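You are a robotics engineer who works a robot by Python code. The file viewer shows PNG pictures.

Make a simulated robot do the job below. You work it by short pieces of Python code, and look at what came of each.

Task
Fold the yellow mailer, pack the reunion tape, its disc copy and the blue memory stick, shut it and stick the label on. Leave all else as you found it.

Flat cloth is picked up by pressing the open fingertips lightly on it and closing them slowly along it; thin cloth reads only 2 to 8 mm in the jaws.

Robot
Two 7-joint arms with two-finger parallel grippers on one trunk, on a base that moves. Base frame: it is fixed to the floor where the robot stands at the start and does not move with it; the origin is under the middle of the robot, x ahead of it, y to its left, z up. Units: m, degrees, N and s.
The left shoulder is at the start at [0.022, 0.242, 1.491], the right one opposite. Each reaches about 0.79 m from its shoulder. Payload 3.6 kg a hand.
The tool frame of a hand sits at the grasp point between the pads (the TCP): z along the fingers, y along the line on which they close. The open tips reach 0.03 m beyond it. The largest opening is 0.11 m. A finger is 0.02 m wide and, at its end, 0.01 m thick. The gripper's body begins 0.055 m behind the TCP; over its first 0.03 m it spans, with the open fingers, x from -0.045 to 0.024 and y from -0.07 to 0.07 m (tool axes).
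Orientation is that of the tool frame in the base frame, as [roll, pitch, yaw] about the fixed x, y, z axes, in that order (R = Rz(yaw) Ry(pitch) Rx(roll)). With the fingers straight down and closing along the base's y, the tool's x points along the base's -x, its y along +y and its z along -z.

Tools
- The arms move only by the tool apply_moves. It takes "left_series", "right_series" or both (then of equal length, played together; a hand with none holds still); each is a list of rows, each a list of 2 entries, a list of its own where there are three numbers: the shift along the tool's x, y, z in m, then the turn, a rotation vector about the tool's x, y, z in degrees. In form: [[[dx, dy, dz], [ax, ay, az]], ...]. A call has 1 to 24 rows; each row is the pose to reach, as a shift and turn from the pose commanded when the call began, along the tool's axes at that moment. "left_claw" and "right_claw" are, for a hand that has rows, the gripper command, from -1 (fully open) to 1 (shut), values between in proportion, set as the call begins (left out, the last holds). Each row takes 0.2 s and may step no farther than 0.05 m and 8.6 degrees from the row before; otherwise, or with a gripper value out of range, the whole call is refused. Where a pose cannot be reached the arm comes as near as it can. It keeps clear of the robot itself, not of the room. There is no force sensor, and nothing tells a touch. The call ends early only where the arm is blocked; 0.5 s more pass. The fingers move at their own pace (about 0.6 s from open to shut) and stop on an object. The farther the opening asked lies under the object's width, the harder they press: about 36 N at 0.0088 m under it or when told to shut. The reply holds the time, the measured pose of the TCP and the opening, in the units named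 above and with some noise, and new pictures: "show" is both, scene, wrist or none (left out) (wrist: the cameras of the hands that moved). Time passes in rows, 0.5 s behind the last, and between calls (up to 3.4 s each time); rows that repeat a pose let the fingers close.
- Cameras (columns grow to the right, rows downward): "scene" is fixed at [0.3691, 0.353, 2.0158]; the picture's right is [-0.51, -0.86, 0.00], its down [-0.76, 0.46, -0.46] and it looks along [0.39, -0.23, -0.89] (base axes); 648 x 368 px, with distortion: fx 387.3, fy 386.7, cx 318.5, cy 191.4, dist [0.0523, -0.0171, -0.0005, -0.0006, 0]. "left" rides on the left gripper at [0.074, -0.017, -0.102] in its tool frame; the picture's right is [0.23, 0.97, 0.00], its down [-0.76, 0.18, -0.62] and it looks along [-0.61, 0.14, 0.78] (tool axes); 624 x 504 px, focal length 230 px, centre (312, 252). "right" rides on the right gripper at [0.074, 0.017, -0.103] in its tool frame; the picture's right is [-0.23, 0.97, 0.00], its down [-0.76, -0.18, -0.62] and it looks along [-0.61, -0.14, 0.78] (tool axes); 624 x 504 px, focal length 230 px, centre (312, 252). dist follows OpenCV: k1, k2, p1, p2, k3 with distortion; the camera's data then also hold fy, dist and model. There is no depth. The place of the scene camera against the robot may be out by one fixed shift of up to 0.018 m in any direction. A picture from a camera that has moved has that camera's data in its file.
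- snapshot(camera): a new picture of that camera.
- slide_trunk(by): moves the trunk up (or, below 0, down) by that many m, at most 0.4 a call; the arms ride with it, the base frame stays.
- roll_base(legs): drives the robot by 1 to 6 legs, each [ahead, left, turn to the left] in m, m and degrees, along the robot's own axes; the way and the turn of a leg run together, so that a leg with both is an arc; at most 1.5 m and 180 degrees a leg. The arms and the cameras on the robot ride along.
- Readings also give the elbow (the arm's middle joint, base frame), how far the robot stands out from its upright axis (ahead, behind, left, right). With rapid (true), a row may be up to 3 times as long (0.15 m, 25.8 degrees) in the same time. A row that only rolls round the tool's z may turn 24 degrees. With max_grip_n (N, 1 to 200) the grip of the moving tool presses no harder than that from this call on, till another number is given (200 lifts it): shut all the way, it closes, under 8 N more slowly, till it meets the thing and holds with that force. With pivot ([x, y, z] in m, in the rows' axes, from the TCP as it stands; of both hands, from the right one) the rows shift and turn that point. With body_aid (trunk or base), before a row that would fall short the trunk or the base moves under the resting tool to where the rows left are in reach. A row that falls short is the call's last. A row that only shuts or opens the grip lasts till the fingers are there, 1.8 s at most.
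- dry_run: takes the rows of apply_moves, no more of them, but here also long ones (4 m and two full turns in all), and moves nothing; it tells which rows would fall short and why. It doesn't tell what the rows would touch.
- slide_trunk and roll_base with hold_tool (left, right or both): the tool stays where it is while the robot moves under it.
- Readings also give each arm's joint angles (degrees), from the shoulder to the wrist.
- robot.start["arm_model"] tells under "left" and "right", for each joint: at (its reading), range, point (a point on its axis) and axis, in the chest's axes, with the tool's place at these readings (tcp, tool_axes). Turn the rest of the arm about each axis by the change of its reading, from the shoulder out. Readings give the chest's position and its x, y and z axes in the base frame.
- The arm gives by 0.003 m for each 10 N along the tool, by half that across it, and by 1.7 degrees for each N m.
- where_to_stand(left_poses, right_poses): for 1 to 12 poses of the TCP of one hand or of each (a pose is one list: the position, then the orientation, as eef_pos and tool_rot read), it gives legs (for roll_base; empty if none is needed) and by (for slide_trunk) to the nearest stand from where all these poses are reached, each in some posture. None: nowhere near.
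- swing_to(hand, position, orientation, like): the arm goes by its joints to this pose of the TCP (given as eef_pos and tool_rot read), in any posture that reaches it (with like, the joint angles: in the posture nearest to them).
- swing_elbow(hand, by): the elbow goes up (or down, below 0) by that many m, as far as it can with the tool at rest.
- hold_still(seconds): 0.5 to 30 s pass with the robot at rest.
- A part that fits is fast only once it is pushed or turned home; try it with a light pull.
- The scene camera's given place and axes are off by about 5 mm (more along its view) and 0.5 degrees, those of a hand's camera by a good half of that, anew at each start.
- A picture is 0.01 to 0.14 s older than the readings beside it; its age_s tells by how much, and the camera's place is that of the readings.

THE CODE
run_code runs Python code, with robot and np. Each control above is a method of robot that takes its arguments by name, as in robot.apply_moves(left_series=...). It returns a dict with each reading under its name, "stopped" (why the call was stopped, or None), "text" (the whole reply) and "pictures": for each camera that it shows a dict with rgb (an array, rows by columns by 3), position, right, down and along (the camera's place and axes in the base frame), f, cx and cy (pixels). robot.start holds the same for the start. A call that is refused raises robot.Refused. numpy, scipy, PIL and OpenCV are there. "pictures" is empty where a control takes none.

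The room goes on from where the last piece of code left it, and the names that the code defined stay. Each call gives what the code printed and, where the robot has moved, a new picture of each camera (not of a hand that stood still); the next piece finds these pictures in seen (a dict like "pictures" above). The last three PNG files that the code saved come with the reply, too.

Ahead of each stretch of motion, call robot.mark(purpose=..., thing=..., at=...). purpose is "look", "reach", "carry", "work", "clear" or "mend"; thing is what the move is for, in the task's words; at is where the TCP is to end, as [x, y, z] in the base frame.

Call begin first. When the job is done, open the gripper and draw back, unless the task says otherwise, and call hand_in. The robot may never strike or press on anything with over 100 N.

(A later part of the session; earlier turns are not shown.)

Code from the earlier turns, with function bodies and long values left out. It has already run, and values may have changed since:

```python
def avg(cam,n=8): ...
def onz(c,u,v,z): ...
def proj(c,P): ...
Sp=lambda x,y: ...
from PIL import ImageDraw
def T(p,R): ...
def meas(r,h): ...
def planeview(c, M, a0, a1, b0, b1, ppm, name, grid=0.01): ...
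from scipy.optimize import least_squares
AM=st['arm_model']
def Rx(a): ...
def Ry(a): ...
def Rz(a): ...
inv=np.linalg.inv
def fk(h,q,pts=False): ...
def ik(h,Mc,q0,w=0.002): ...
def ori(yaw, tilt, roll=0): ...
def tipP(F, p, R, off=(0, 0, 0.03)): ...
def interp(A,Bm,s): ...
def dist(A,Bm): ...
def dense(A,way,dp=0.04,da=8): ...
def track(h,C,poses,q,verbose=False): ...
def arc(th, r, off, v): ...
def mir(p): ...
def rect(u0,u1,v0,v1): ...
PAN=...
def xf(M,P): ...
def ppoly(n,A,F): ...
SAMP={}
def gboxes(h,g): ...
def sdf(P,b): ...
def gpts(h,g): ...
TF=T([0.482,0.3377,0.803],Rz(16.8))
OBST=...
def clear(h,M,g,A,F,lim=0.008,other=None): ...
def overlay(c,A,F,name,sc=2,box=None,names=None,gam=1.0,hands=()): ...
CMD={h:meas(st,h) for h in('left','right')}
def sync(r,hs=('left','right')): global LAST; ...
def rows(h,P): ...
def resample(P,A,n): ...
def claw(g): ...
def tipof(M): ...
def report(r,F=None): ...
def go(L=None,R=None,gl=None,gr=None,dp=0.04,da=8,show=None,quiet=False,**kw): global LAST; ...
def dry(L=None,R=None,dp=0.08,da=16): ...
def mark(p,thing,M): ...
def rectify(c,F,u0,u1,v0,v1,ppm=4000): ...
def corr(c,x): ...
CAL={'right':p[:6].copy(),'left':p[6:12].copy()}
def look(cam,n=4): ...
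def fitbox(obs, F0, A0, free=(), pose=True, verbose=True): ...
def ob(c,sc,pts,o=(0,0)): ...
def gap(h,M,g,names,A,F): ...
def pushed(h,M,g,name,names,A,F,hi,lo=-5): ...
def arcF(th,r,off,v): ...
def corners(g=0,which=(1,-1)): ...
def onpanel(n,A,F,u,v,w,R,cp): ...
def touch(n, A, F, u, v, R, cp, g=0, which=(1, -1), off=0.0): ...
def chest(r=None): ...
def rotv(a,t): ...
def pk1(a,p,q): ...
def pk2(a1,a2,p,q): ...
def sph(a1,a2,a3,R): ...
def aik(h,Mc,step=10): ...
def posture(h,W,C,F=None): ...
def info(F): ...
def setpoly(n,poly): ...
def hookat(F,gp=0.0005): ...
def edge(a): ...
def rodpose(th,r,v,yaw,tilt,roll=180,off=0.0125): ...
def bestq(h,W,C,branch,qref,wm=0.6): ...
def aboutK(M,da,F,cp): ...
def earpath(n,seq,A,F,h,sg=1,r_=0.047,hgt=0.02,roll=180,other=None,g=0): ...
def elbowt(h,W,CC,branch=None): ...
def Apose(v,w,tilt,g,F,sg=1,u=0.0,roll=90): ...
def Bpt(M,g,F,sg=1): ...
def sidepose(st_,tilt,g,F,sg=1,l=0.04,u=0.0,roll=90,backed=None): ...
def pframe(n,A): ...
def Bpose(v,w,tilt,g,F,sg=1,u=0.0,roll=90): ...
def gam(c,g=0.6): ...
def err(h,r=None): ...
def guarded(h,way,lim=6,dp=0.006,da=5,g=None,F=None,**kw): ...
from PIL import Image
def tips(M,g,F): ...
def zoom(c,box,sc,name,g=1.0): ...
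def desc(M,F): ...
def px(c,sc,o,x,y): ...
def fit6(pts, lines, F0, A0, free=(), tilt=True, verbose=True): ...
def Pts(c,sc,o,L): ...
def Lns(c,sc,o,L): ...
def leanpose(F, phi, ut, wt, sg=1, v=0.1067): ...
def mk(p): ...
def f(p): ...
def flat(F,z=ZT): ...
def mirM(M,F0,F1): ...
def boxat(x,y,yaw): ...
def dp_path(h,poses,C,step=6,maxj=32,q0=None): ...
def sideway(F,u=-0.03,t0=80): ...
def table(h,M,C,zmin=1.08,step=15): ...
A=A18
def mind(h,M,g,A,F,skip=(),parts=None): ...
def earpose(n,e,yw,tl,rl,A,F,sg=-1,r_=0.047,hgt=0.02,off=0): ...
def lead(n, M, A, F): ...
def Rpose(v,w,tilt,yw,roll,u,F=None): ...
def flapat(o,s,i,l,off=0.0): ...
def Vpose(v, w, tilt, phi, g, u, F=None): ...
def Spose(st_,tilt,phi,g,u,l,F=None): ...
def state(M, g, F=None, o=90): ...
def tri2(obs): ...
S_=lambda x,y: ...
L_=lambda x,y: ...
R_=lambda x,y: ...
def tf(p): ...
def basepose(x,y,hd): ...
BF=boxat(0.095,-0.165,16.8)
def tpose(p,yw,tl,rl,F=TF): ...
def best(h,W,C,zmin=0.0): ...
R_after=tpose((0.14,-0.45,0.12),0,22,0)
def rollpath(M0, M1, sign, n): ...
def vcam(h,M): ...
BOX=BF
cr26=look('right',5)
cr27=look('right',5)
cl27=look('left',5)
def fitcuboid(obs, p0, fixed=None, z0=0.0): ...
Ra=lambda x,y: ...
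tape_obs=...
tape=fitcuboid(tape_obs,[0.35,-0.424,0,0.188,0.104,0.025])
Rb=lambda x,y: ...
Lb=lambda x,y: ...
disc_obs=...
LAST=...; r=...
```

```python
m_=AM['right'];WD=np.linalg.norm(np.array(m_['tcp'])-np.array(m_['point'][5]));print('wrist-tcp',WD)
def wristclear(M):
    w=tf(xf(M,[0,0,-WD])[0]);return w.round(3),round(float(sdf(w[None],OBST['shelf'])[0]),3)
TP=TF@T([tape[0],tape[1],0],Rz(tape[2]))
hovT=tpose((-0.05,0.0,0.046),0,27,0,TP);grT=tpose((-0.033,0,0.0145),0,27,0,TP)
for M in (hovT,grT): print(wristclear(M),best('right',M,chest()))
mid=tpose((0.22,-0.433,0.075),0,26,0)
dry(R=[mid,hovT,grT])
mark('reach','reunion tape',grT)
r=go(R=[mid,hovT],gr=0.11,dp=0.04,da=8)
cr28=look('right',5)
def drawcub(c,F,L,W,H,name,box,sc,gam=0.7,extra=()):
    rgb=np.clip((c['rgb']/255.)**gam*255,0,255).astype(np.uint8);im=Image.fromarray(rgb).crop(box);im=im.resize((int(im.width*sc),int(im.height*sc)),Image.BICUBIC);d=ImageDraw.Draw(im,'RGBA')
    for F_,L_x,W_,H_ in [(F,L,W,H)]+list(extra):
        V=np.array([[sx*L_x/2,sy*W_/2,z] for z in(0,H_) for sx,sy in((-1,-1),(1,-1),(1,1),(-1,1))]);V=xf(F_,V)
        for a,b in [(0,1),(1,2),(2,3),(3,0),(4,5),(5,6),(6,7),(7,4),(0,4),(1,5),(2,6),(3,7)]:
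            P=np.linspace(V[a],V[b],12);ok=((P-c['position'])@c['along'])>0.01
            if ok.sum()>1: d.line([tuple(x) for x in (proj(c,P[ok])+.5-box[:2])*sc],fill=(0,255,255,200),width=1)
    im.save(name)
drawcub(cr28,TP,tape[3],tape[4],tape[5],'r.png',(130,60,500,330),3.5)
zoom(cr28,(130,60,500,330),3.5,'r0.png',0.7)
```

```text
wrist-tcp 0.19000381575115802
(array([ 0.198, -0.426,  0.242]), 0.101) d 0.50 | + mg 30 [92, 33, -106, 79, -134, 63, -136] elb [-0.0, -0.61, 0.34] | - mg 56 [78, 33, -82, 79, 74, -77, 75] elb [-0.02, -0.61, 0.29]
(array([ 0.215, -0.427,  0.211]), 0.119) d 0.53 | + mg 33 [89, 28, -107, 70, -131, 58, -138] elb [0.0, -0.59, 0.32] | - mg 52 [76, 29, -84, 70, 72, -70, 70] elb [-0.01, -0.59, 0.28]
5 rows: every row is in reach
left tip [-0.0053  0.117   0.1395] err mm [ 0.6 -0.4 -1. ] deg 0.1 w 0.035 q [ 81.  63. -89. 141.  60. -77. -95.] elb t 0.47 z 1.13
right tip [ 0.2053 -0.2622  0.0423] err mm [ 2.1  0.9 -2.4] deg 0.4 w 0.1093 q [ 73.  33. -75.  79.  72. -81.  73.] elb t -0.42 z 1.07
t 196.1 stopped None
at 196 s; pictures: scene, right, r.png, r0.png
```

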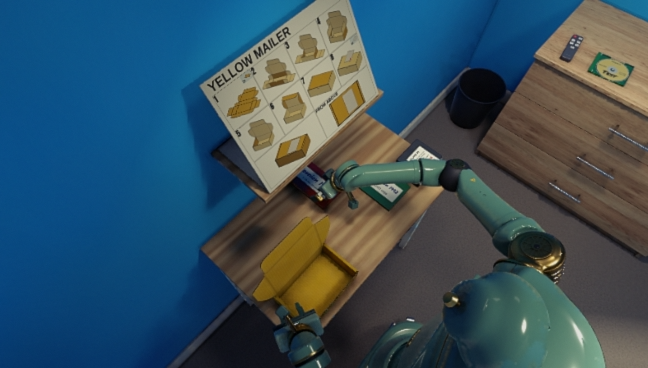

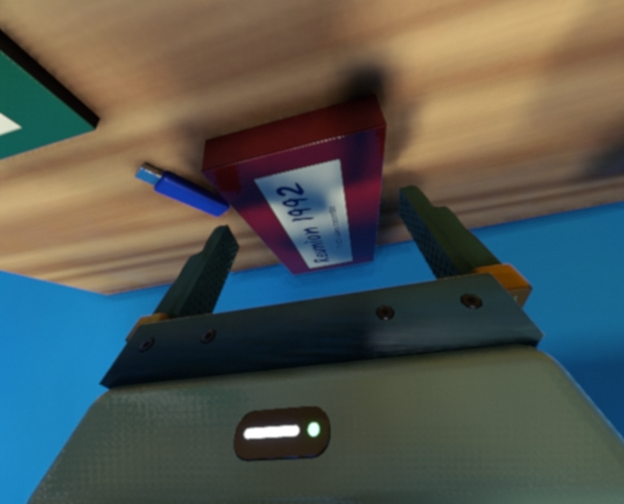

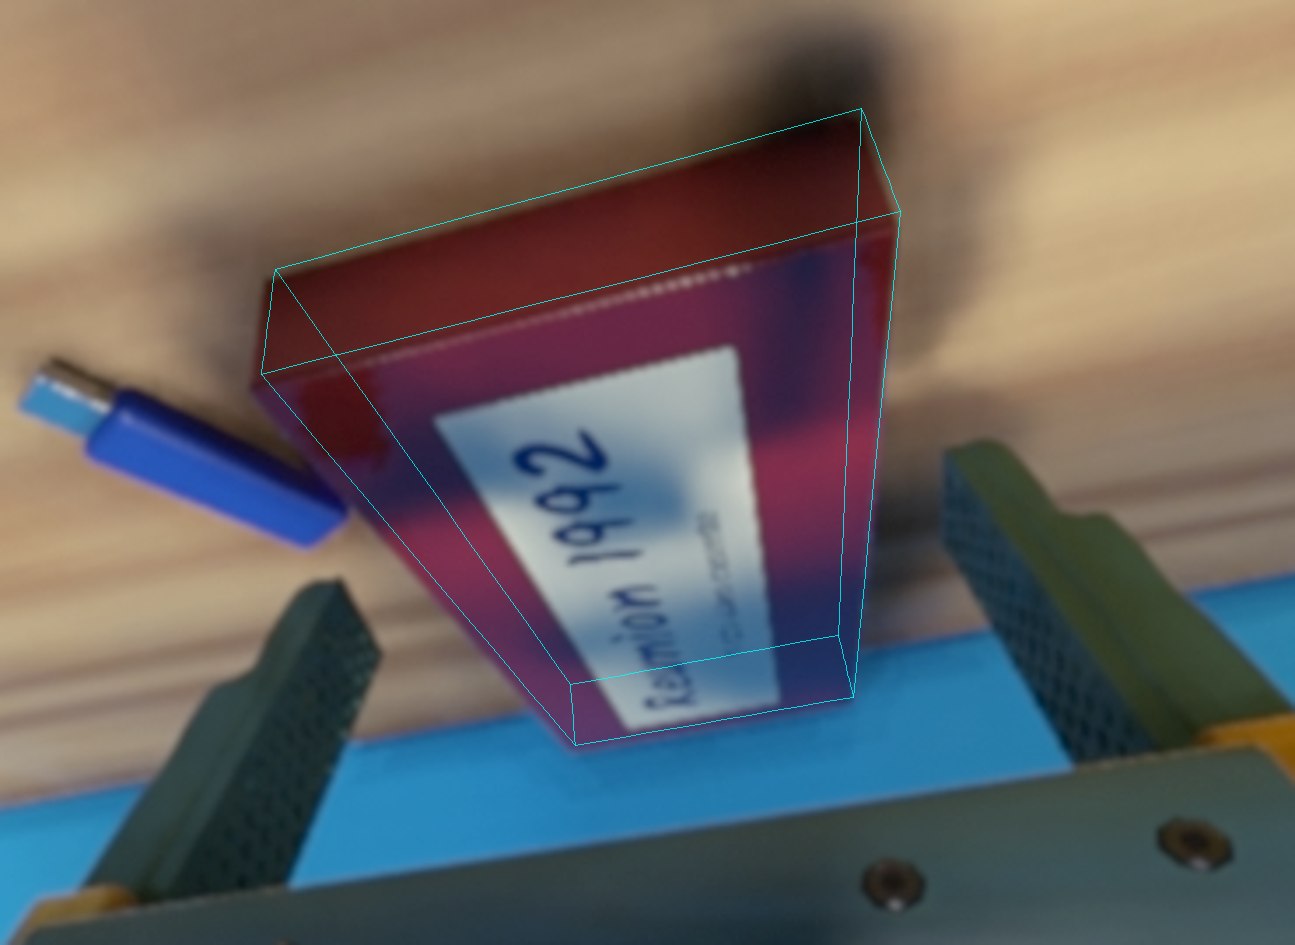

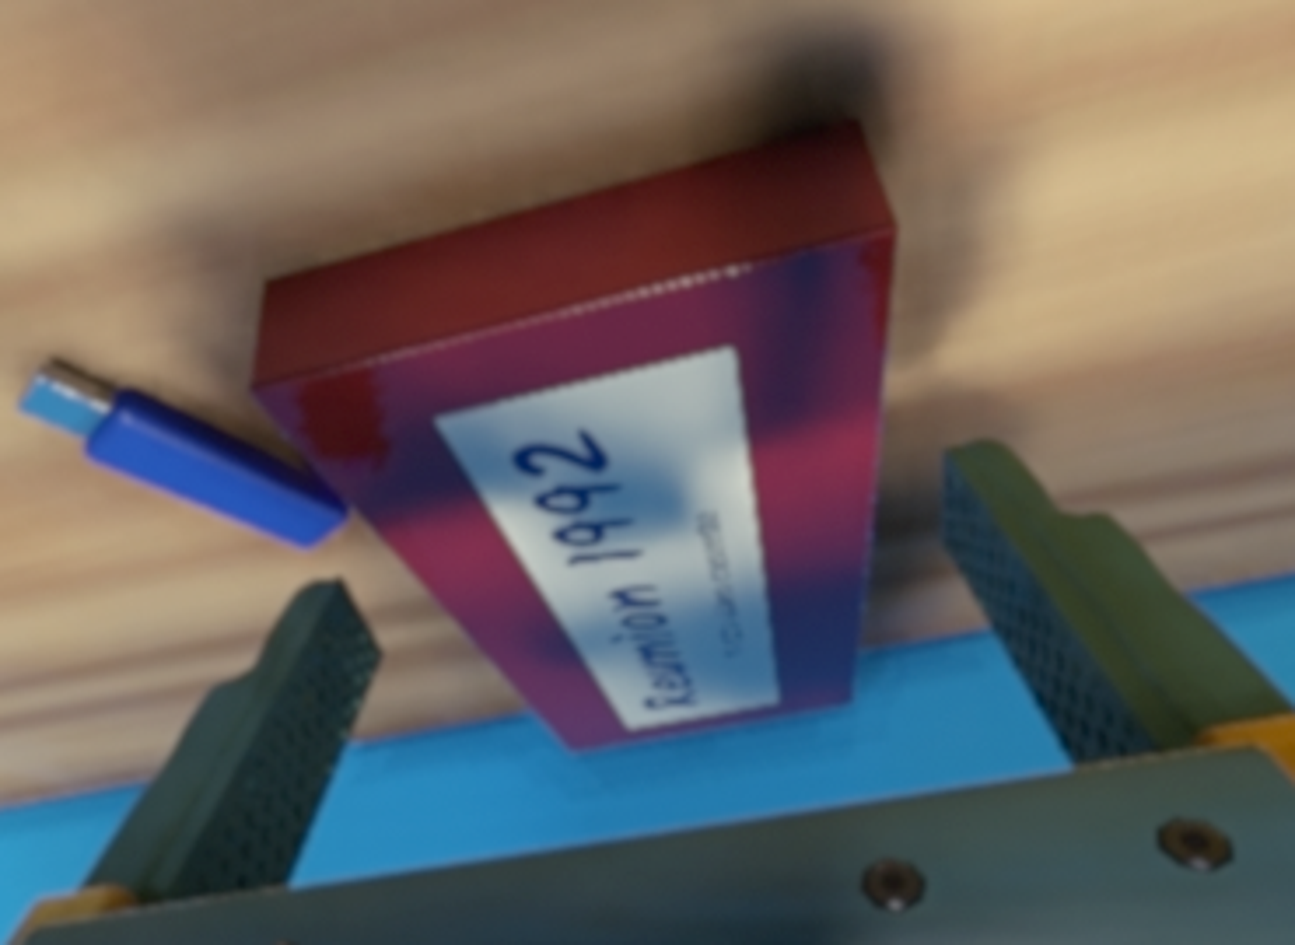

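```python
Rc=lambda x,y:(cr28,px(cr28,3.5,(130,60),x,y))
near=[(*Rc(267,281),(-1,-1,0)),(*Rc(251,388),(-1,-1,1)),(*Rc(858,119),(-1,1,0)),(*Rc(897,228),(-1,1,1)),(*Rc(851,704),(1,1,1)),(*Rc(573,752),(1,-1,1))]
t1=fitcuboid(near,tape)
t2=fitcuboid(near+tape_obs[:6],tape)
t3=fitcuboid(near,tape,z0=-0.002)
Mr_=meas(LAST,'right')
for P in [(0.009,0.0547,0.03),(-0.009,0.0547,0.03),(0.009,-0.0547,0.03),(-0.009,-0.0547,0.03)]: print(P,((proj(cr28,xf(Mr_,P))[0]+.5-[130,60])*3.5).round())
print(desc(Mr_,TF))
for nm,q,z in [('tail l',(349,512),0.007),('tail r',(306,548),0.008),('head l',(122,392),0.008),('head r',(88,452),0.008),('plug',(35,385),0.005)]:
    print(nm,tf(onz(cr28,*Rc(*q)[1],0.803+z)).round(4))
```

```text
[ 0.3509 -0.4306 -1.0617  0.1865  0.102   0.0254] [-0.1 -0.2  0.3  0.3 -0.1  0.2 -0.1 -0.4  0.2  0.1 -0.4  0.2]
[ 0.3506 -0.4303 -1.1027  0.1857  0.102   0.0251] [ 0.4 -0.3  0.9 -0.3  0.4  0.2  0.3 -0.9  0.3 -0.3 -0.4 -0.2 -2.   0.6 -1.6 -0.3 -1.2  0.2 -1.1 -1.4 -1.2 -0.1 -0.8  0.5]
[ 0.3537 -0.4309 -1.0617  0.1894  0.1036  0.0258] [-0.1 -0.2  0.3  0.3 -0.1  0.2 -0.1 -0.4  0.2  0.1 -0.4  0.2]
(0.009, 0.0547, 0.03) [936. 449.]
(-0.009, 0.0547, 0.03) [937. 539.]
(0.009, -0.0547, 0.03) [353. 575.]
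(-0.009, -0.0547, 0.03) [392. 648.]
tip [ 0.3   -0.427  0.044] tilt 27 head -1 xaxis [-0.89  0.01 -0.45]
tail l [ 0.311  -0.4958  0.007 ]
tail r [ 0.3188 -0.5119  0.008 ]
head l [ 0.2642 -0.5141  0.008 ]
head r [ 0.2751 -0.5319  0.008 ]
plug [ 0.2602 -0.5296  0.005 ]
at 196 s; pictures: none, as the robot has not moved
```

```python
import inspect
cs=look('scene');cr=look('right');cl=look('left')
zoom(cs,(0,0,648,368),2,'s.png',0.8);zoom(cr,(0,0,624,504),1.6,'r.png',0.7);zoom(cl,(0,0,624,504),1.6,'l.png',0.7)
print(desc(CMD['right'],TF),desc(meas(LAST,'right'),TF))
```

```text
tip [ 0.298 -0.428  0.046] tilt 27 head -1 xaxis [-0.89  0.02 -0.45] tip [ 0.3   -0.427  0.044] tilt 27 head -1 xaxis [-0.89  0.01 -0.45]
at 196 s; pictures: s.png, r.png, l.png
```

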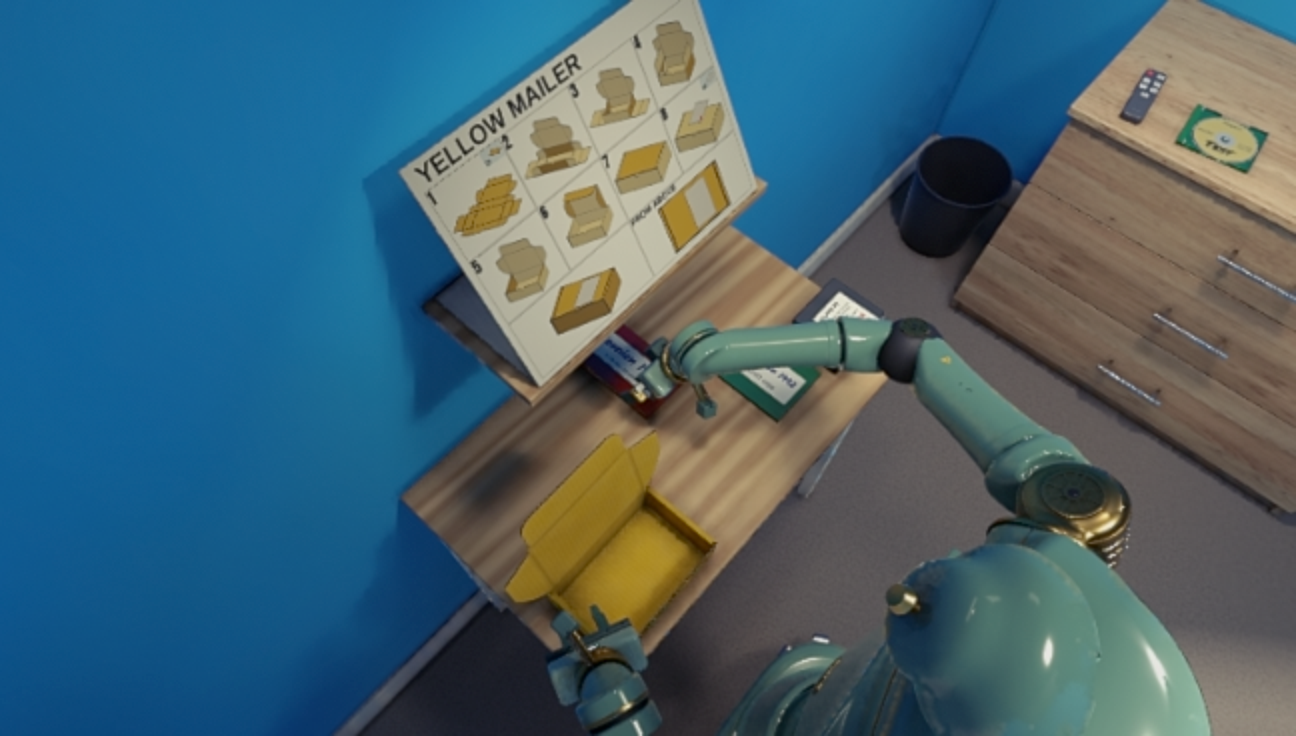

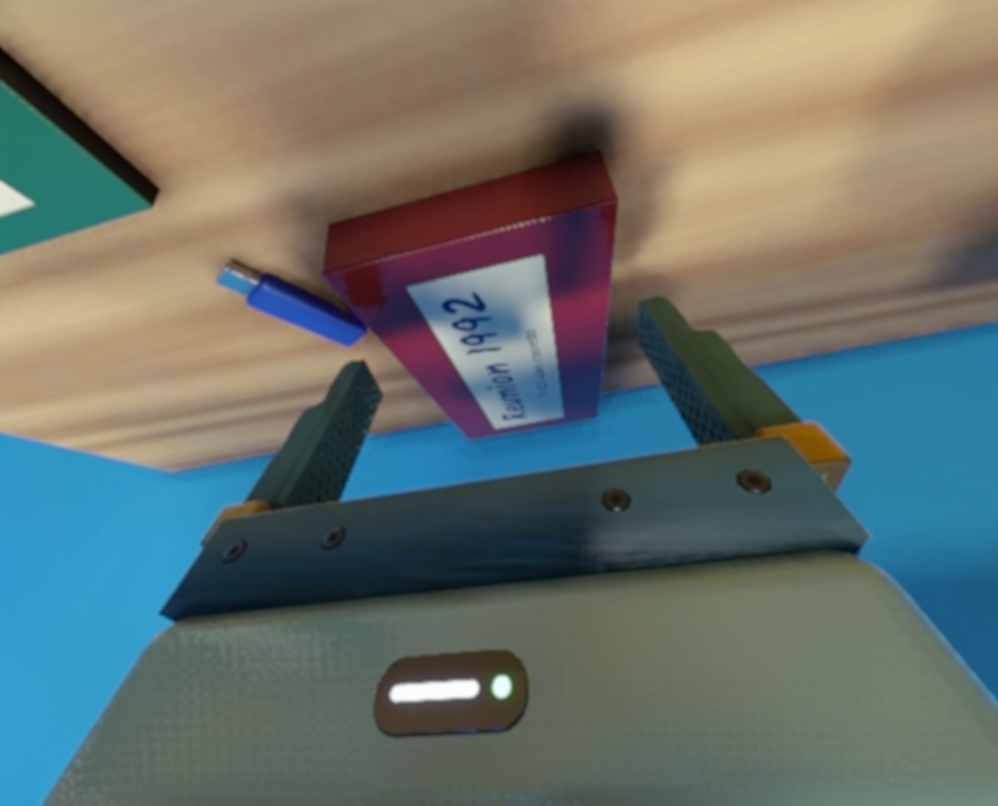

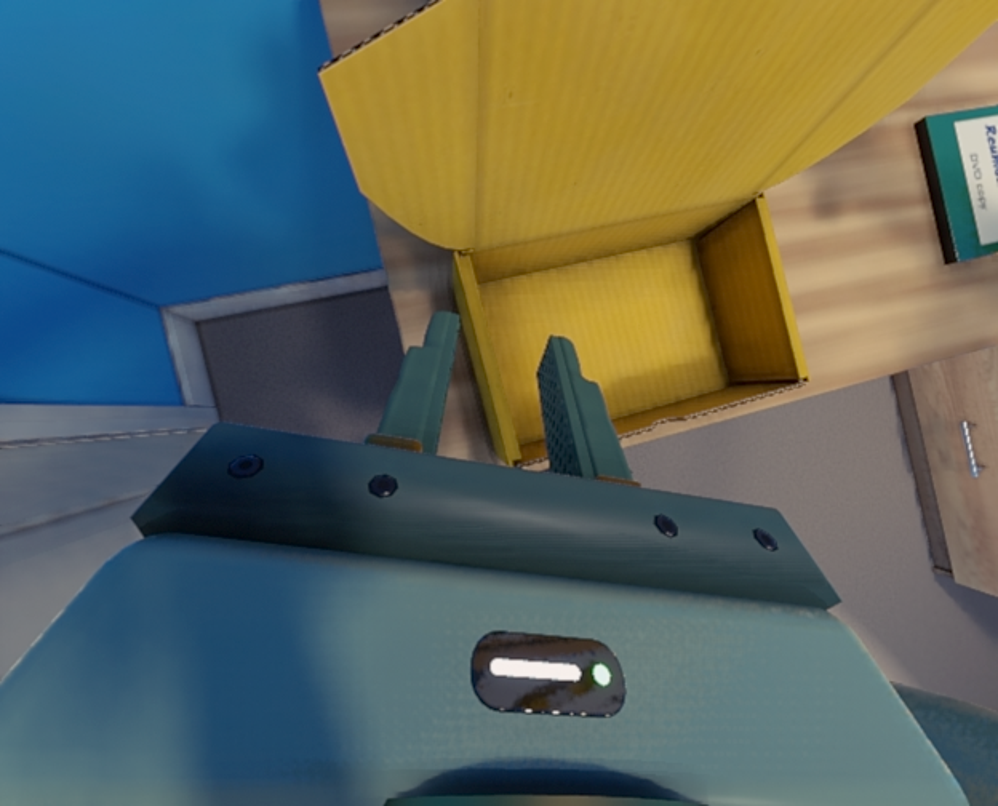

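```python
w1=tpose([0.319,-0.4315,0.036],-1,22,0);gT=tpose([0.329,-0.4315,0.0168],-1,20,0)
C=chest();Q,wst=track('right',C,dense(CMD['right'],[w1,gT]),LAST['right_joint angles']);print(Q.round(),wst,wristclear(gT))
mark('reach','reunion tape',gT)
r=go(R=[w1,gT],dp=0.012)
print(desc(meas(r,'right'),TF))
cr=look('right');zoom(cr,(150,60,480,330),3,'r.png',0.7)
```

```text
[[ 75.  27. -74.  66.  78. -81.  64.]
 [ 75.  23. -73.  56.  79. -79.  58.]] 1.6975581585895405e-05 (array([ 0.254, -0.43 ,  0.224]), 0.097)
left tip [-0.0052  0.1171  0.1393] err mm [ 0.7 -0.3 -1.2] deg 0.1 w 0.035 q [ 81.  63. -89. 141.  60. -77. -95.] elb t 0.47 z 1.13
right tip [ 0.2341 -0.2638  0.0156] err mm [0.1 2.7 0. ] deg 0.4 w 0.1093 q [ 74.  23. -74.  56.  78. -78.  58.] elb t -0.37 z 1.07
t 197.6 stopped None
tip [ 0.329 -0.429  0.017] tilt 20 head -0 xaxis [-0.94  0.01 -0.35]
at 198 s; pictures: scene, right, r.png
```

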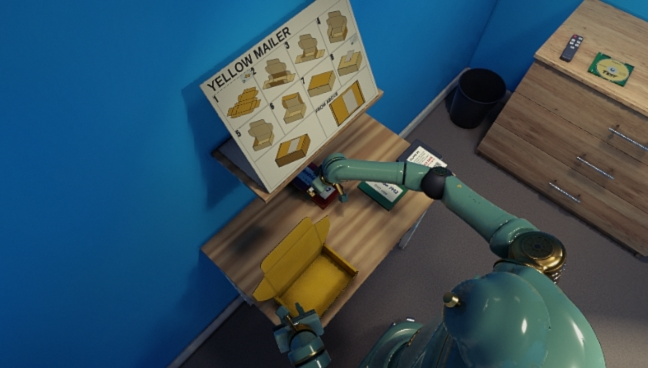

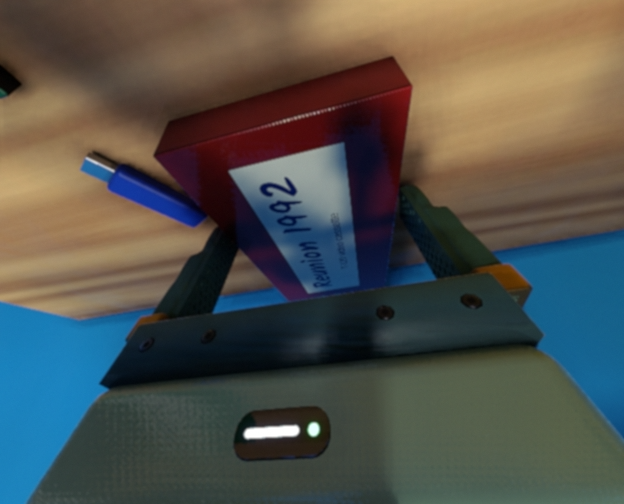

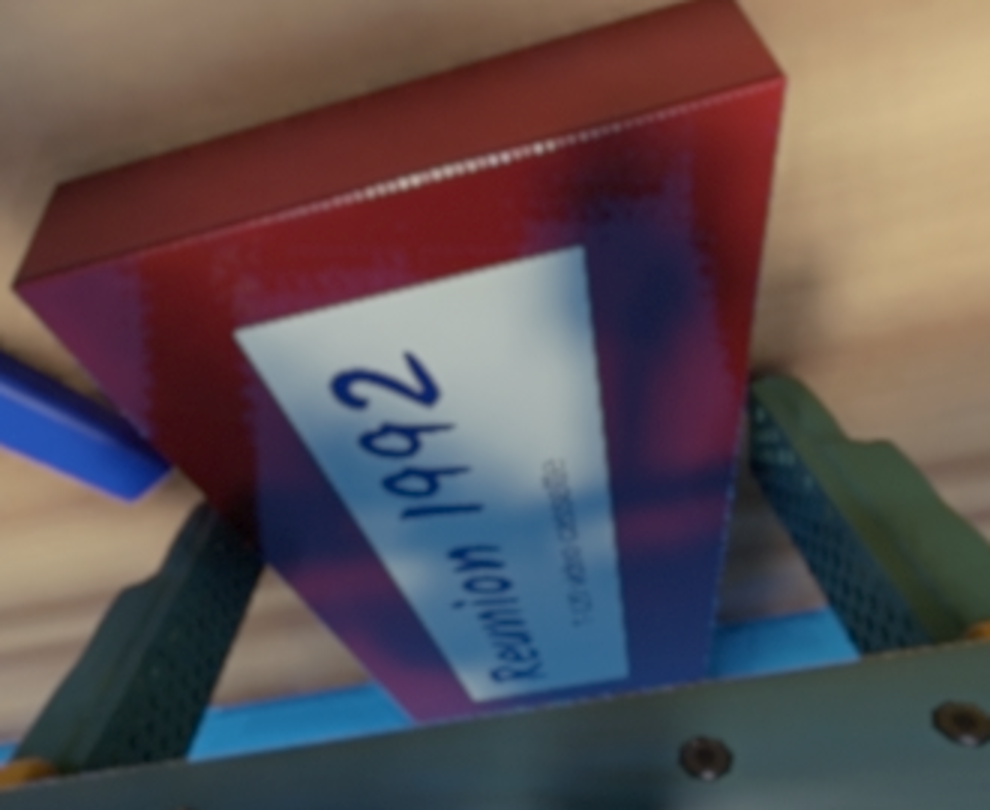

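```python
gT=tpose([0.329,-0.4328,0.0135],-1.2,20,0)
r=go(R=[gT],quiet=True)
r=go(R=[gT],gr=0.0)
print(desc(meas(r,'right'),TF))
cr=look('right');zoom(cr,(140,40,480,330),3,'r.png',0.7)
Ft=TF@T([t1[0],t1[1],0],Rz(t1[2]));drawcub(cr,Ft,t1[3],t1[4],t1[5],'r2.png',(140,40,480,330),3)
```

```text
left tip [-0.005   0.117   0.1394] err mm [ 0.8 -0.4 -1.2] deg 0.2 w 0.035 q [ 81.  63. -89. 141.  60. -77. -95.] elb t 0.47 z 1.13
right tip [ 0.2342 -0.2656  0.011 ] err mm [ 0.2  2.2 -1.3] deg 0.2 w 0.1045 q [ 74.  23. -74.  56.  78. -78.  59.] elb t -0.38 z 1.07
t 199.3 stopped None
tip [ 0.329 -0.431  0.012] tilt 20 head -1 xaxis [-0.94  0.02 -0.35]
at 199 s; pictures: scene, right, r.png, r2.png
```

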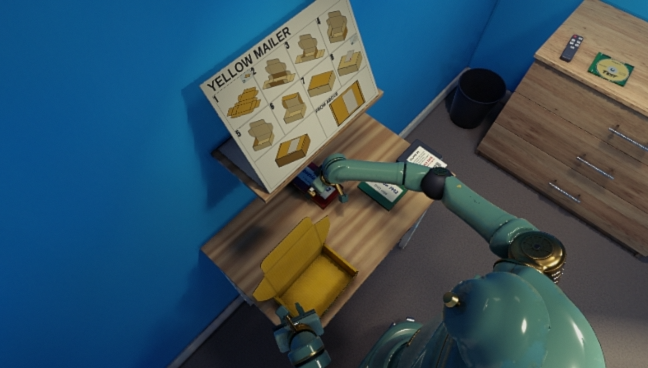

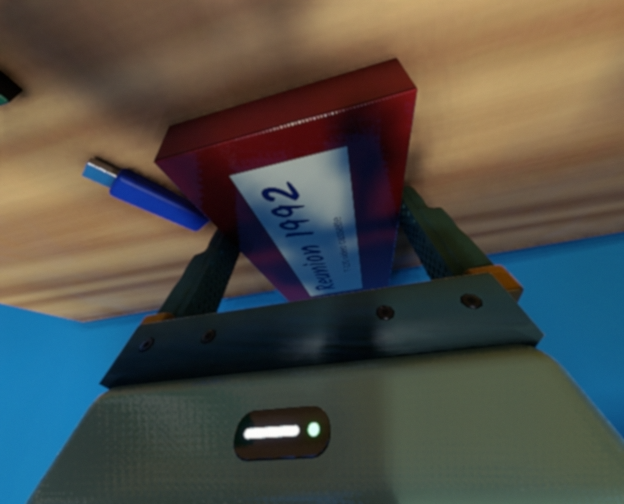

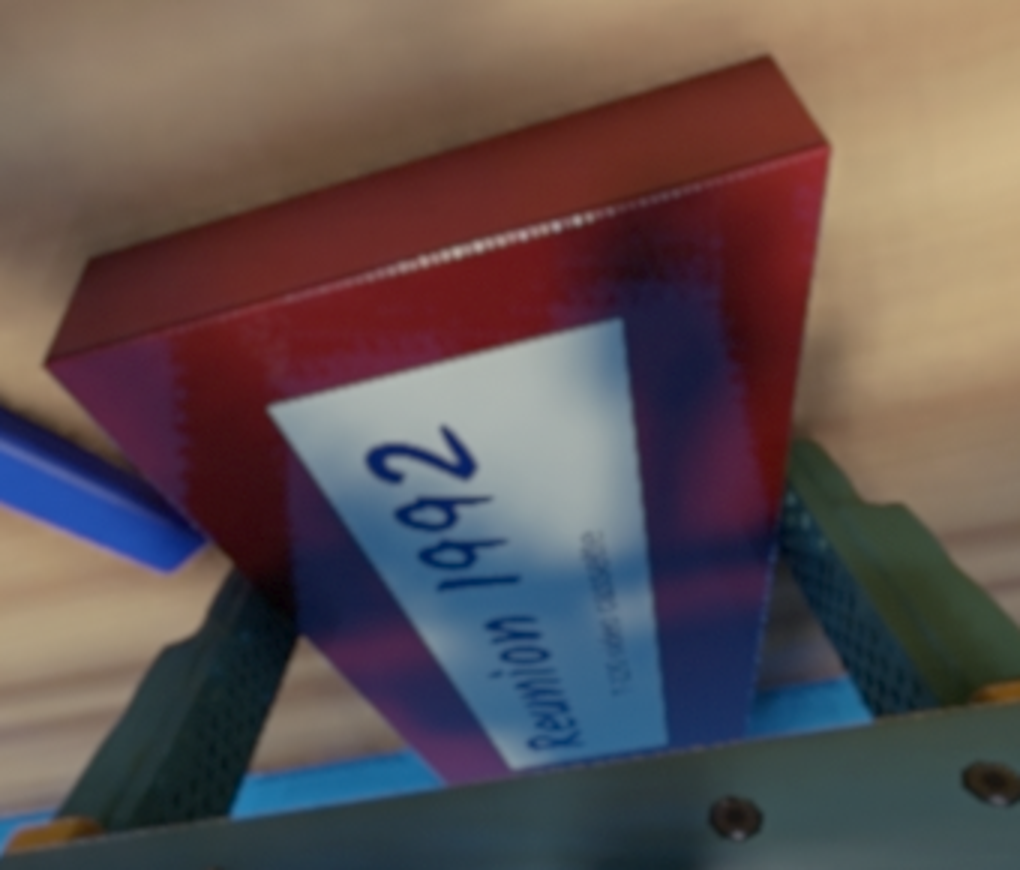

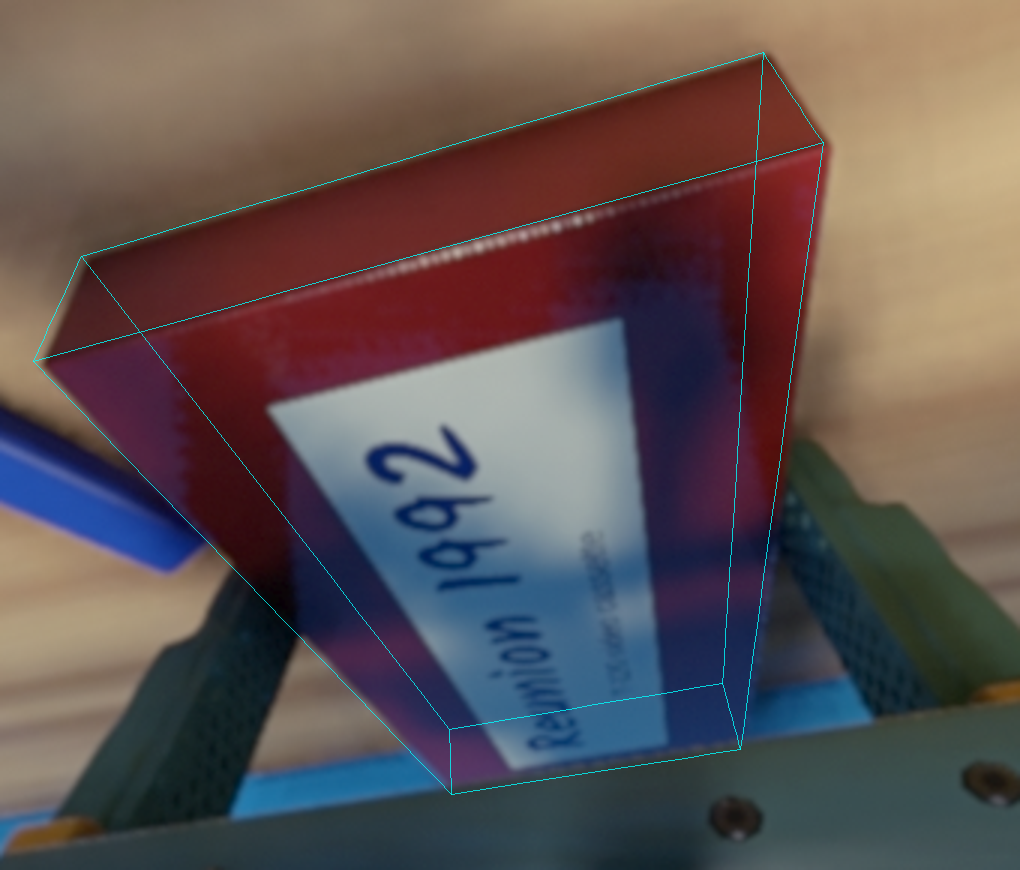

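```python
s=robot.snapshot(camera='right');print(s['text'][:1500])
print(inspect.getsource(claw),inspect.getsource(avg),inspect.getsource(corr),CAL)
```

```text
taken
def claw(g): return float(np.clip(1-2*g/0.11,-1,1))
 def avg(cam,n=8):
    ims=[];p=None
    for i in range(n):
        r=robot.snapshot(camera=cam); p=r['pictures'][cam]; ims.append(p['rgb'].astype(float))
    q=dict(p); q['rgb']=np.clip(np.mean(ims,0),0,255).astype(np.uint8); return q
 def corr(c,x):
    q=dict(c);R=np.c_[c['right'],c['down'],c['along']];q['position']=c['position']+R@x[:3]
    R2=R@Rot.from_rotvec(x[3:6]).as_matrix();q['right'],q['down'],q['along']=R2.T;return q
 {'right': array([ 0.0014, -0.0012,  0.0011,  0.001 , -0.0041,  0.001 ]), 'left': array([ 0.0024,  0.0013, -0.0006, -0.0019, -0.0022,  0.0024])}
at 199 s; pictures: none, as the robot has not moved
```

```python
Ft=TF@T([t1[0],t1[1]+0.0008,0],Rz(t1[2]+0.3))
XT=inv(meas(LAST,'right'))@Ft   # tape in hand
TL,TW,TH=0.19,0.1045,0.026
def handfor(Ftape,X=None): return Ftape@inv(XT if X is None else X)
def objclear(Fo,L,W,H,A,F):
    b=np.array([[-L/2,L/2],[-W/2,W/2],[0,H]]);return min((round(float(sdf(xf(inv(Fo)@F@pframe(n,A),SAMP[n]),b).min()-0.0015),4),n) for n in PAN)
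def tp(x,y,z,yaw): return handfor(TF@T([x,y,z],Rz(yaw)))
hovB=handfor(BOX@T([-0.002,0,0.072],Rz(90)))
way=[tp(0.345,-0.43,0.016,-1),tp(0.29,-0.432,0.03,0),tp(0.21,-0.435,0.055,8),tp(0.135,-0.425,0.075,35),tp(0.095,-0.385,0.08,68),tp(0.085,-0.32,0.08,88),tp(0.087,-0.24,0.078,90),hovB]
P=dense(CMD['right'],way,0.03,7)
Q,wst=track('right',chest(),P,LAST['right_joint angles']);print(len(P),wst)
for M,q in zip(P,Q): print(xf(inv(TF),tipof(M))[0].round(3),q.round(),objclear(M@XT,TL,TW,TH,A,BOX),clear('right',M,0.1045,A,BOX,other=('left',CMD['left'],0.035)))
dry(R=way)
```

```text
24 1.2321347251376162e-05
[ 0.323 -0.431  0.028] [ 75.  25. -74.  61.  79. -81.  62.] (0.1198, 'wR') ['shelf/wrist 27']
[ 0.296 -0.432  0.035] [ 74.  30. -74.  72.  80. -85.  69.] (0.1006, 'wR') ['shelf/wrist 25']
[ 0.268 -0.433  0.042] [ 73.  35. -75.  82.  80. -87.  74.] (0.0869, 'wR') []
[ 0.242 -0.435  0.051] [ 73.  40. -75.  91.  81. -89.  76.] (0.0835, 'wR') []
[ 0.215 -0.437  0.059] [ 72.  44. -76.  99.  82. -90.  77.] (0.0821, 'wR') []
[ 0.189 -0.439  0.067] [ 72.  48. -76. 106.  83. -91.  78.] (0.0786, 'wR') []
[ 0.171 -0.439  0.072] [ 72.  51. -75. 111.  84. -90.  72.] (0.0714, 'wR') []
[ 0.153 -0.439  0.077] [ 71.  54. -75. 114.  86. -88.  66.] (0.0589, 'wR') []
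[ 0.136 -0.438  0.082] [ 71.  57. -74. 118.  87. -87.  59.] (0.0416, 'wR') []
[ 0.118 -0.438  0.087] [ 70.  60. -74. 121.  89. -85.  52.] (0.0197, 'wR') []
[ 0.112 -0.432  0.088] [ 70.  60. -73. 121.  91. -85.  45.] (0.0067, 'wR') []
[ 0.106 -0.425  0.089] [ 70.  59. -73. 121.  94. -84.  38.] (0.0106, 'wR') []
[ 0.1   -0.418  0.09 ] [ 70.  59. -73. 121.  96. -84.  31.] (0.0109, 'wR') []
[ 0.094 -0.412  0.091] [ 70.  59. -72. 121.  98. -84.  24.] (0.0075, 'wR') []
[ 0.088 -0.406  0.092] [ 70.  58. -72. 121. 101. -85.  17.] (0.0011, 'wR') []
[ 0.087 -0.384  0.092] [ 71.  54. -73. 119. 103. -87.  13.] (-0.0014, 'wR') []
[ 0.086 -0.363  0.092] [ 72.  50. -73. 117. 105. -89.   9.] (0.0107, 'lid') []
[ 0.085 -0.342  0.092] [ 72.  46. -74. 115. 107. -90.   4.] (0.0145, 'sR') []
[ 0.086 -0.315  0.092] [ 73.  42. -75. 113. 106. -91.   7.] (0.0138, 'sR') []
[ 0.087 -0.288  0.091] [ 74.  37. -76. 111. 105. -91.   9.] (0.0131, 'sR') []
[ 0.088 -0.262  0.09 ] [ 75.  32. -77. 109. 104. -92.  11.] (0.0125, 'sR') []
[ 0.09  -0.237  0.089] [ 75.  28. -78. 106. 103. -92.  13.] (0.0109, 'sR') []
[ 0.092 -0.212  0.087] [ 76.  24. -78. 103. 102. -92.  14.] (0.0093, 'sR') []
[ 0.094 -0.187  0.086] [ 76.  19. -79.  99. 101. -92.  15.] (0.0109, 'sL') []
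14 rows: every row is in reach
at 199 s; pictures: scene
```

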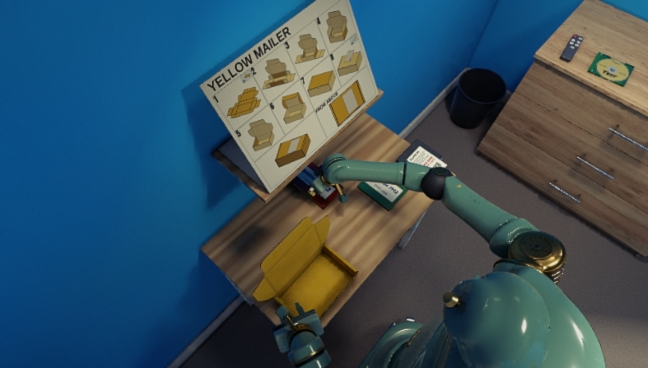

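```python
hovB=handfor(BOX@T([-0.001,0,0.072],Rz(90)));inB=handfor(BOX@T([0,0,0.002],Rz(90)))
way=[tp(0.343,-0.43,0.012,-1),tp(0.29,-0.434,0.022,0),tp(0.215,-0.446,0.045,12),tp(0.14,-0.448,0.07,42),tp(0.09,-0.41,0.08,74),tp(0.078,-0.34,0.08,89),tp(0.084,-0.24,0.078,90),hovB]
P=dense(CMD['right'],way+[inB],0.03,7)
Q,wst=track('right',chest(),P,LAST['right_joint angles']);print(len(P),wst)
for M,q in zip(P,Q): print(xf(inv(TF),tipof(M))[0].round(3),q.round(),objclear(M@XT,TL,TW,TH,A,BOX),clear('right',M,0.1045,A,BOX,other=('left',CMD['left'],0.035)))
dry(R=way+[inB])
print([ (j['range']) for j in robot.start['arm_model']['right']['joints']] if 'joints' in robot.start['arm_model']['right'] else robot.start['arm_model']['right'])
```

```text
29 1.169625920945864e-05
[ 0.321 -0.431  0.024] [ 75.  25. -74.  61.  79. -81.  62.] (0.1206, 'wR') []
[ 0.295 -0.433  0.029] [ 73.  30. -74.  72.  79. -84.  68.] (0.1041, 'wR') []
[ 0.268 -0.435  0.034] [ 73.  35. -75.  82.  79. -86.  73.] (0.093, 'wR') []
[ 0.244 -0.441  0.042] [ 72.  40. -75.  90.  81. -87.  73.] (0.0939, 'wR') []
[ 0.219 -0.446  0.05 ] [ 71.  45. -75.  97.  82. -87.  71.] (0.0957, 'wR') []
[ 0.194 -0.452  0.057] [ 71.  49. -75. 104.  83. -87.  70.] (0.0944, 'wR') []
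[ 0.18  -0.454  0.062] [ 70.  52. -74. 107.  84. -85.  63.] (0.0891, 'wR') []
[ 0.166 -0.456  0.067] [ 70.  55. -74. 110.  86. -84.  57.] (0.0798, 'wR') []
[ 0.153 -0.459  0.072] [ 69.  58. -73. 113.  88. -83.  50.] (0.0666, 'wR') []
[ 0.139 -0.461  0.077] [ 69.  60. -73. 115.  90. -82.  43.] (0.0497, 'wR') []
[ 0.125 -0.463  0.082] [ 69.  63. -72. 117.  93. -81.  36.] (0.035, 'wR') []
[ 0.117 -0.457  0.084] [ 69.  63. -72. 118.  95. -81.  29.] (0.0282, 'wR') []
[ 0.109 -0.45   0.086] [ 69.  63. -72. 118.  98. -81.  23.] (0.0321, 'wR') []
[ 0.101 -0.444  0.088] [ 69.  63. -71. 119. 100. -82.  17.] (0.0321, 'wR') []
[ 0.093 -0.437  0.09 ] [ 69.  62. -71. 119. 103. -83.  11.] (0.028, 'wR') []
[ 0.085 -0.431  0.092] [ 69.  62. -71. 119. 106. -84.   5.] (0.0203, 'wR') []
[ 0.083 -0.408  0.092] [ 70.  58. -72. 119. 106. -86.   4.] (0.0119, 'wR') []
[ 0.081 -0.385  0.092] [ 71.  54. -73. 118. 107. -88.   3.] (0.0145, 'sR') []
[ 0.079 -0.362  0.092] [ 72.  50. -73. 116. 108. -90.   1.] (0.0145, 'sR') []
[ 0.08  -0.337  0.092] [ 73.  46. -74. 115. 107. -90.   4.] (0.014, 'sR') []
[ 0.082 -0.312  0.091] [ 74.  41. -75. 114. 106. -91.   7.] (0.0135, 'sR') []
[ 0.083 -0.287  0.091] [ 74.  37. -76. 112. 105. -91.   9.] (0.013, 'sR') []
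[ 0.085 -0.262  0.09 ] [ 75.  33. -77. 109. 104. -91.  11.] (0.0125, 'sR') []
[ 0.088 -0.237  0.089] [ 75.  28. -78. 106. 103. -91.  13.] (0.0109, 'sR') []
[ 0.092 -0.212  0.087] [ 76.  24. -79. 103. 102. -91.  14.] (0.0093, 'sR') []
[ 0.095 -0.187  0.086] [ 76.  19. -79.  99. 101. -91.  15.] (0.0109, 'sL') ['lid/tip- 8']
[ 0.095 -0.187  0.062] [ 74.  19. -80.  97.  98. -89.  12.] (0.0067, 'iL') ['F/tip+ 5', 'K/tip- 4', 'lid/fin- 3']
[ 0.096 -0.187  0.039] [ 71.  19. -80.  96.  95. -87.  10.] (0.0067, 'iL') ['F/fin+ 1', 'K/fin- -1', 'lid/fin- -1', 'lid/sl- 4']
[ 0.096 -0.187  0.016] [ 68.  18. -81.  93.  92. -85.   7.] (0.002, 'base') ['F/fin+ 0', 'K/fin- -2', 'lid/fin- -2', 'lid/sl- -0']
12 rows: every row is in reach
{'at': [64.08, 26.19, -109.18, 85.2, -133.64, 69.7, -129.26], 'range': [[-66.0, 170.0], [-23.0, 147.0], [-147.0, 147.0], [2.0, 144.0], [-164.0, 164.0], [-164.0, 164.0], [-172.0, 172.0]], 'point': [[0.0195, -0.1739, 0.0002], [0.0195, -0.2419, 0.0002], [0.095, -0.2832, -0.0365], [0.2781, -0.3549, -0.136], [0.3285, -0.2953, -0.1931], [0.3869, -0.1371, -0.2927], [0.3873, -0.1372, -0.3477]], 'axis': [[0.0, -1.0, -0.0001], [-0.4367, 0.0001, -0.8996], [0.8073, -0.4413, -0.392], [0.5429, 0.2947, 0.7864], [0.2983, 0.8077, -0.5086], [-0.6672, 0.548, -0.5046], [0.0064, -0.0002, -1.0]], 'slides': [False, False, False, False, False, False, False], 'tcp': [0.3881, -0.1372, -0.4827], 'tool_axes': [[-1.0, 0.0001, -0.0064], [0.0001, 1.0, -0.0002], [0.0064, -0.0002, -1.0]]}
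at 199 s; pictures: scene
```

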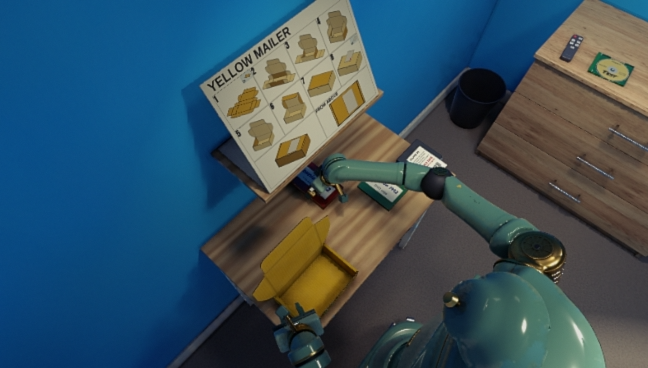

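```python
hovB=handfor(BOX@T([-0.003,0,0.074],Rz(90)));way[-1]=hovB
mark('carry','reunion tape',inB)
r=go(R=way,gr=0.0,dp=0.036,da=8.2)
cl=look('left');cr=look('right');Mm=meas(r,'right')
drawcub(cl,Mm@XT,TL,TW,TH,'l.png',(180,0,624,340),2.4)
overlay(cr,A,BOX,'r.png',1.8,gam=0.7)
```

```text
left tip [-0.005   0.1171  0.1393] err mm [ 0.8 -0.3 -1.3] deg 0.2 w 0.035 q [ 81.  63. -89. 142.  60. -78. -95.] elb t 0.47 z 1.13
right tip [-0.002  -0.0205  0.0839] err mm [-0.1  1.3 -2.3] deg 0.2 w 0.1045 q [ 77.  19. -81. 100. 101. -90.  15.] elb t -0.36 z 1.08
t 204.2 stopped None
at 204 s; pictures: scene, right, l.png, r.png
```

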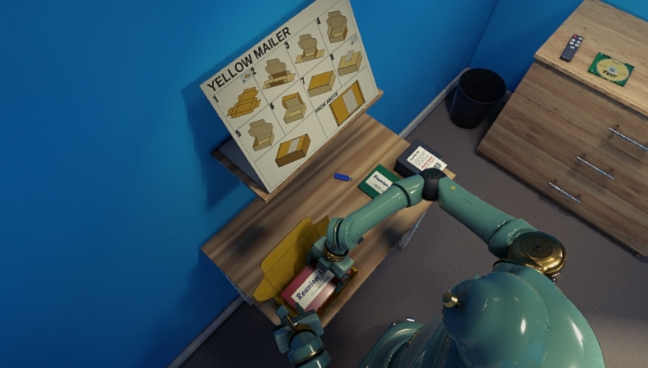

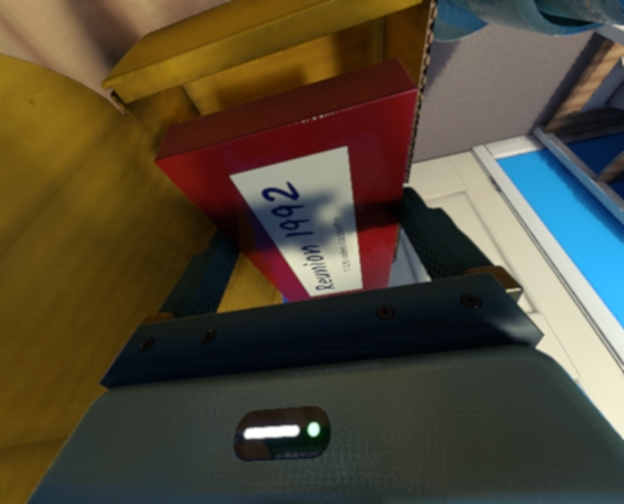

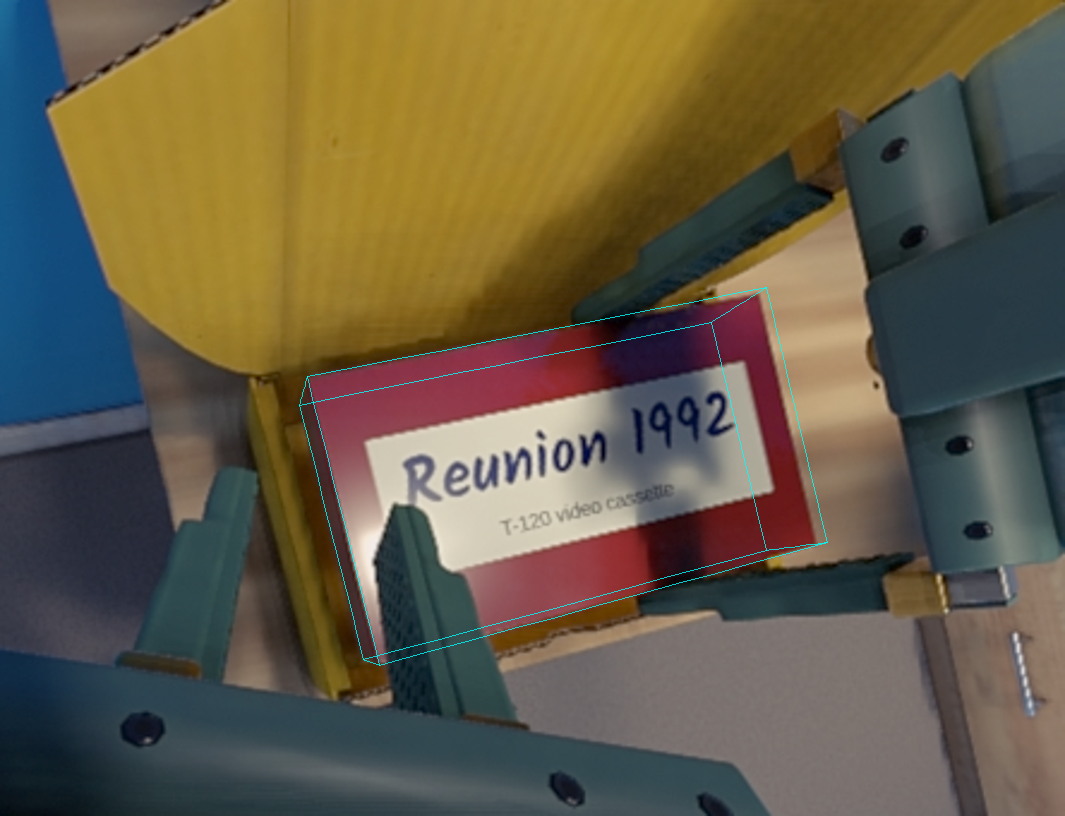

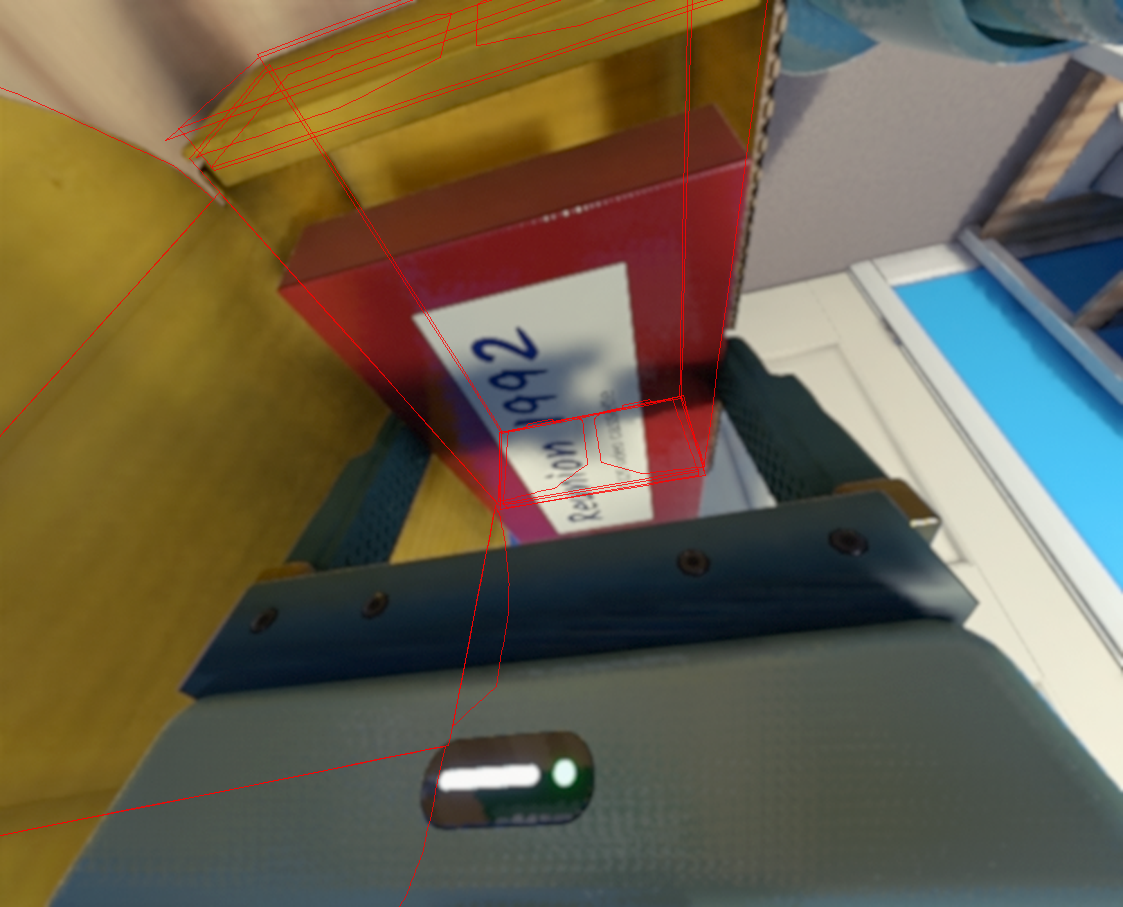

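```python
cr=look('right',8);cl=look('left',8)
zoom(cr,(80,0,280,170),5,'a.png',0.55);zoom(cr,(300,0,480,210),5,'b.png',0.55);zoom(cl,(270,110,540,310),4.2,'c.png',0.7)
```

```text
at 204 s; pictures: a.png, b.png, c.png
```

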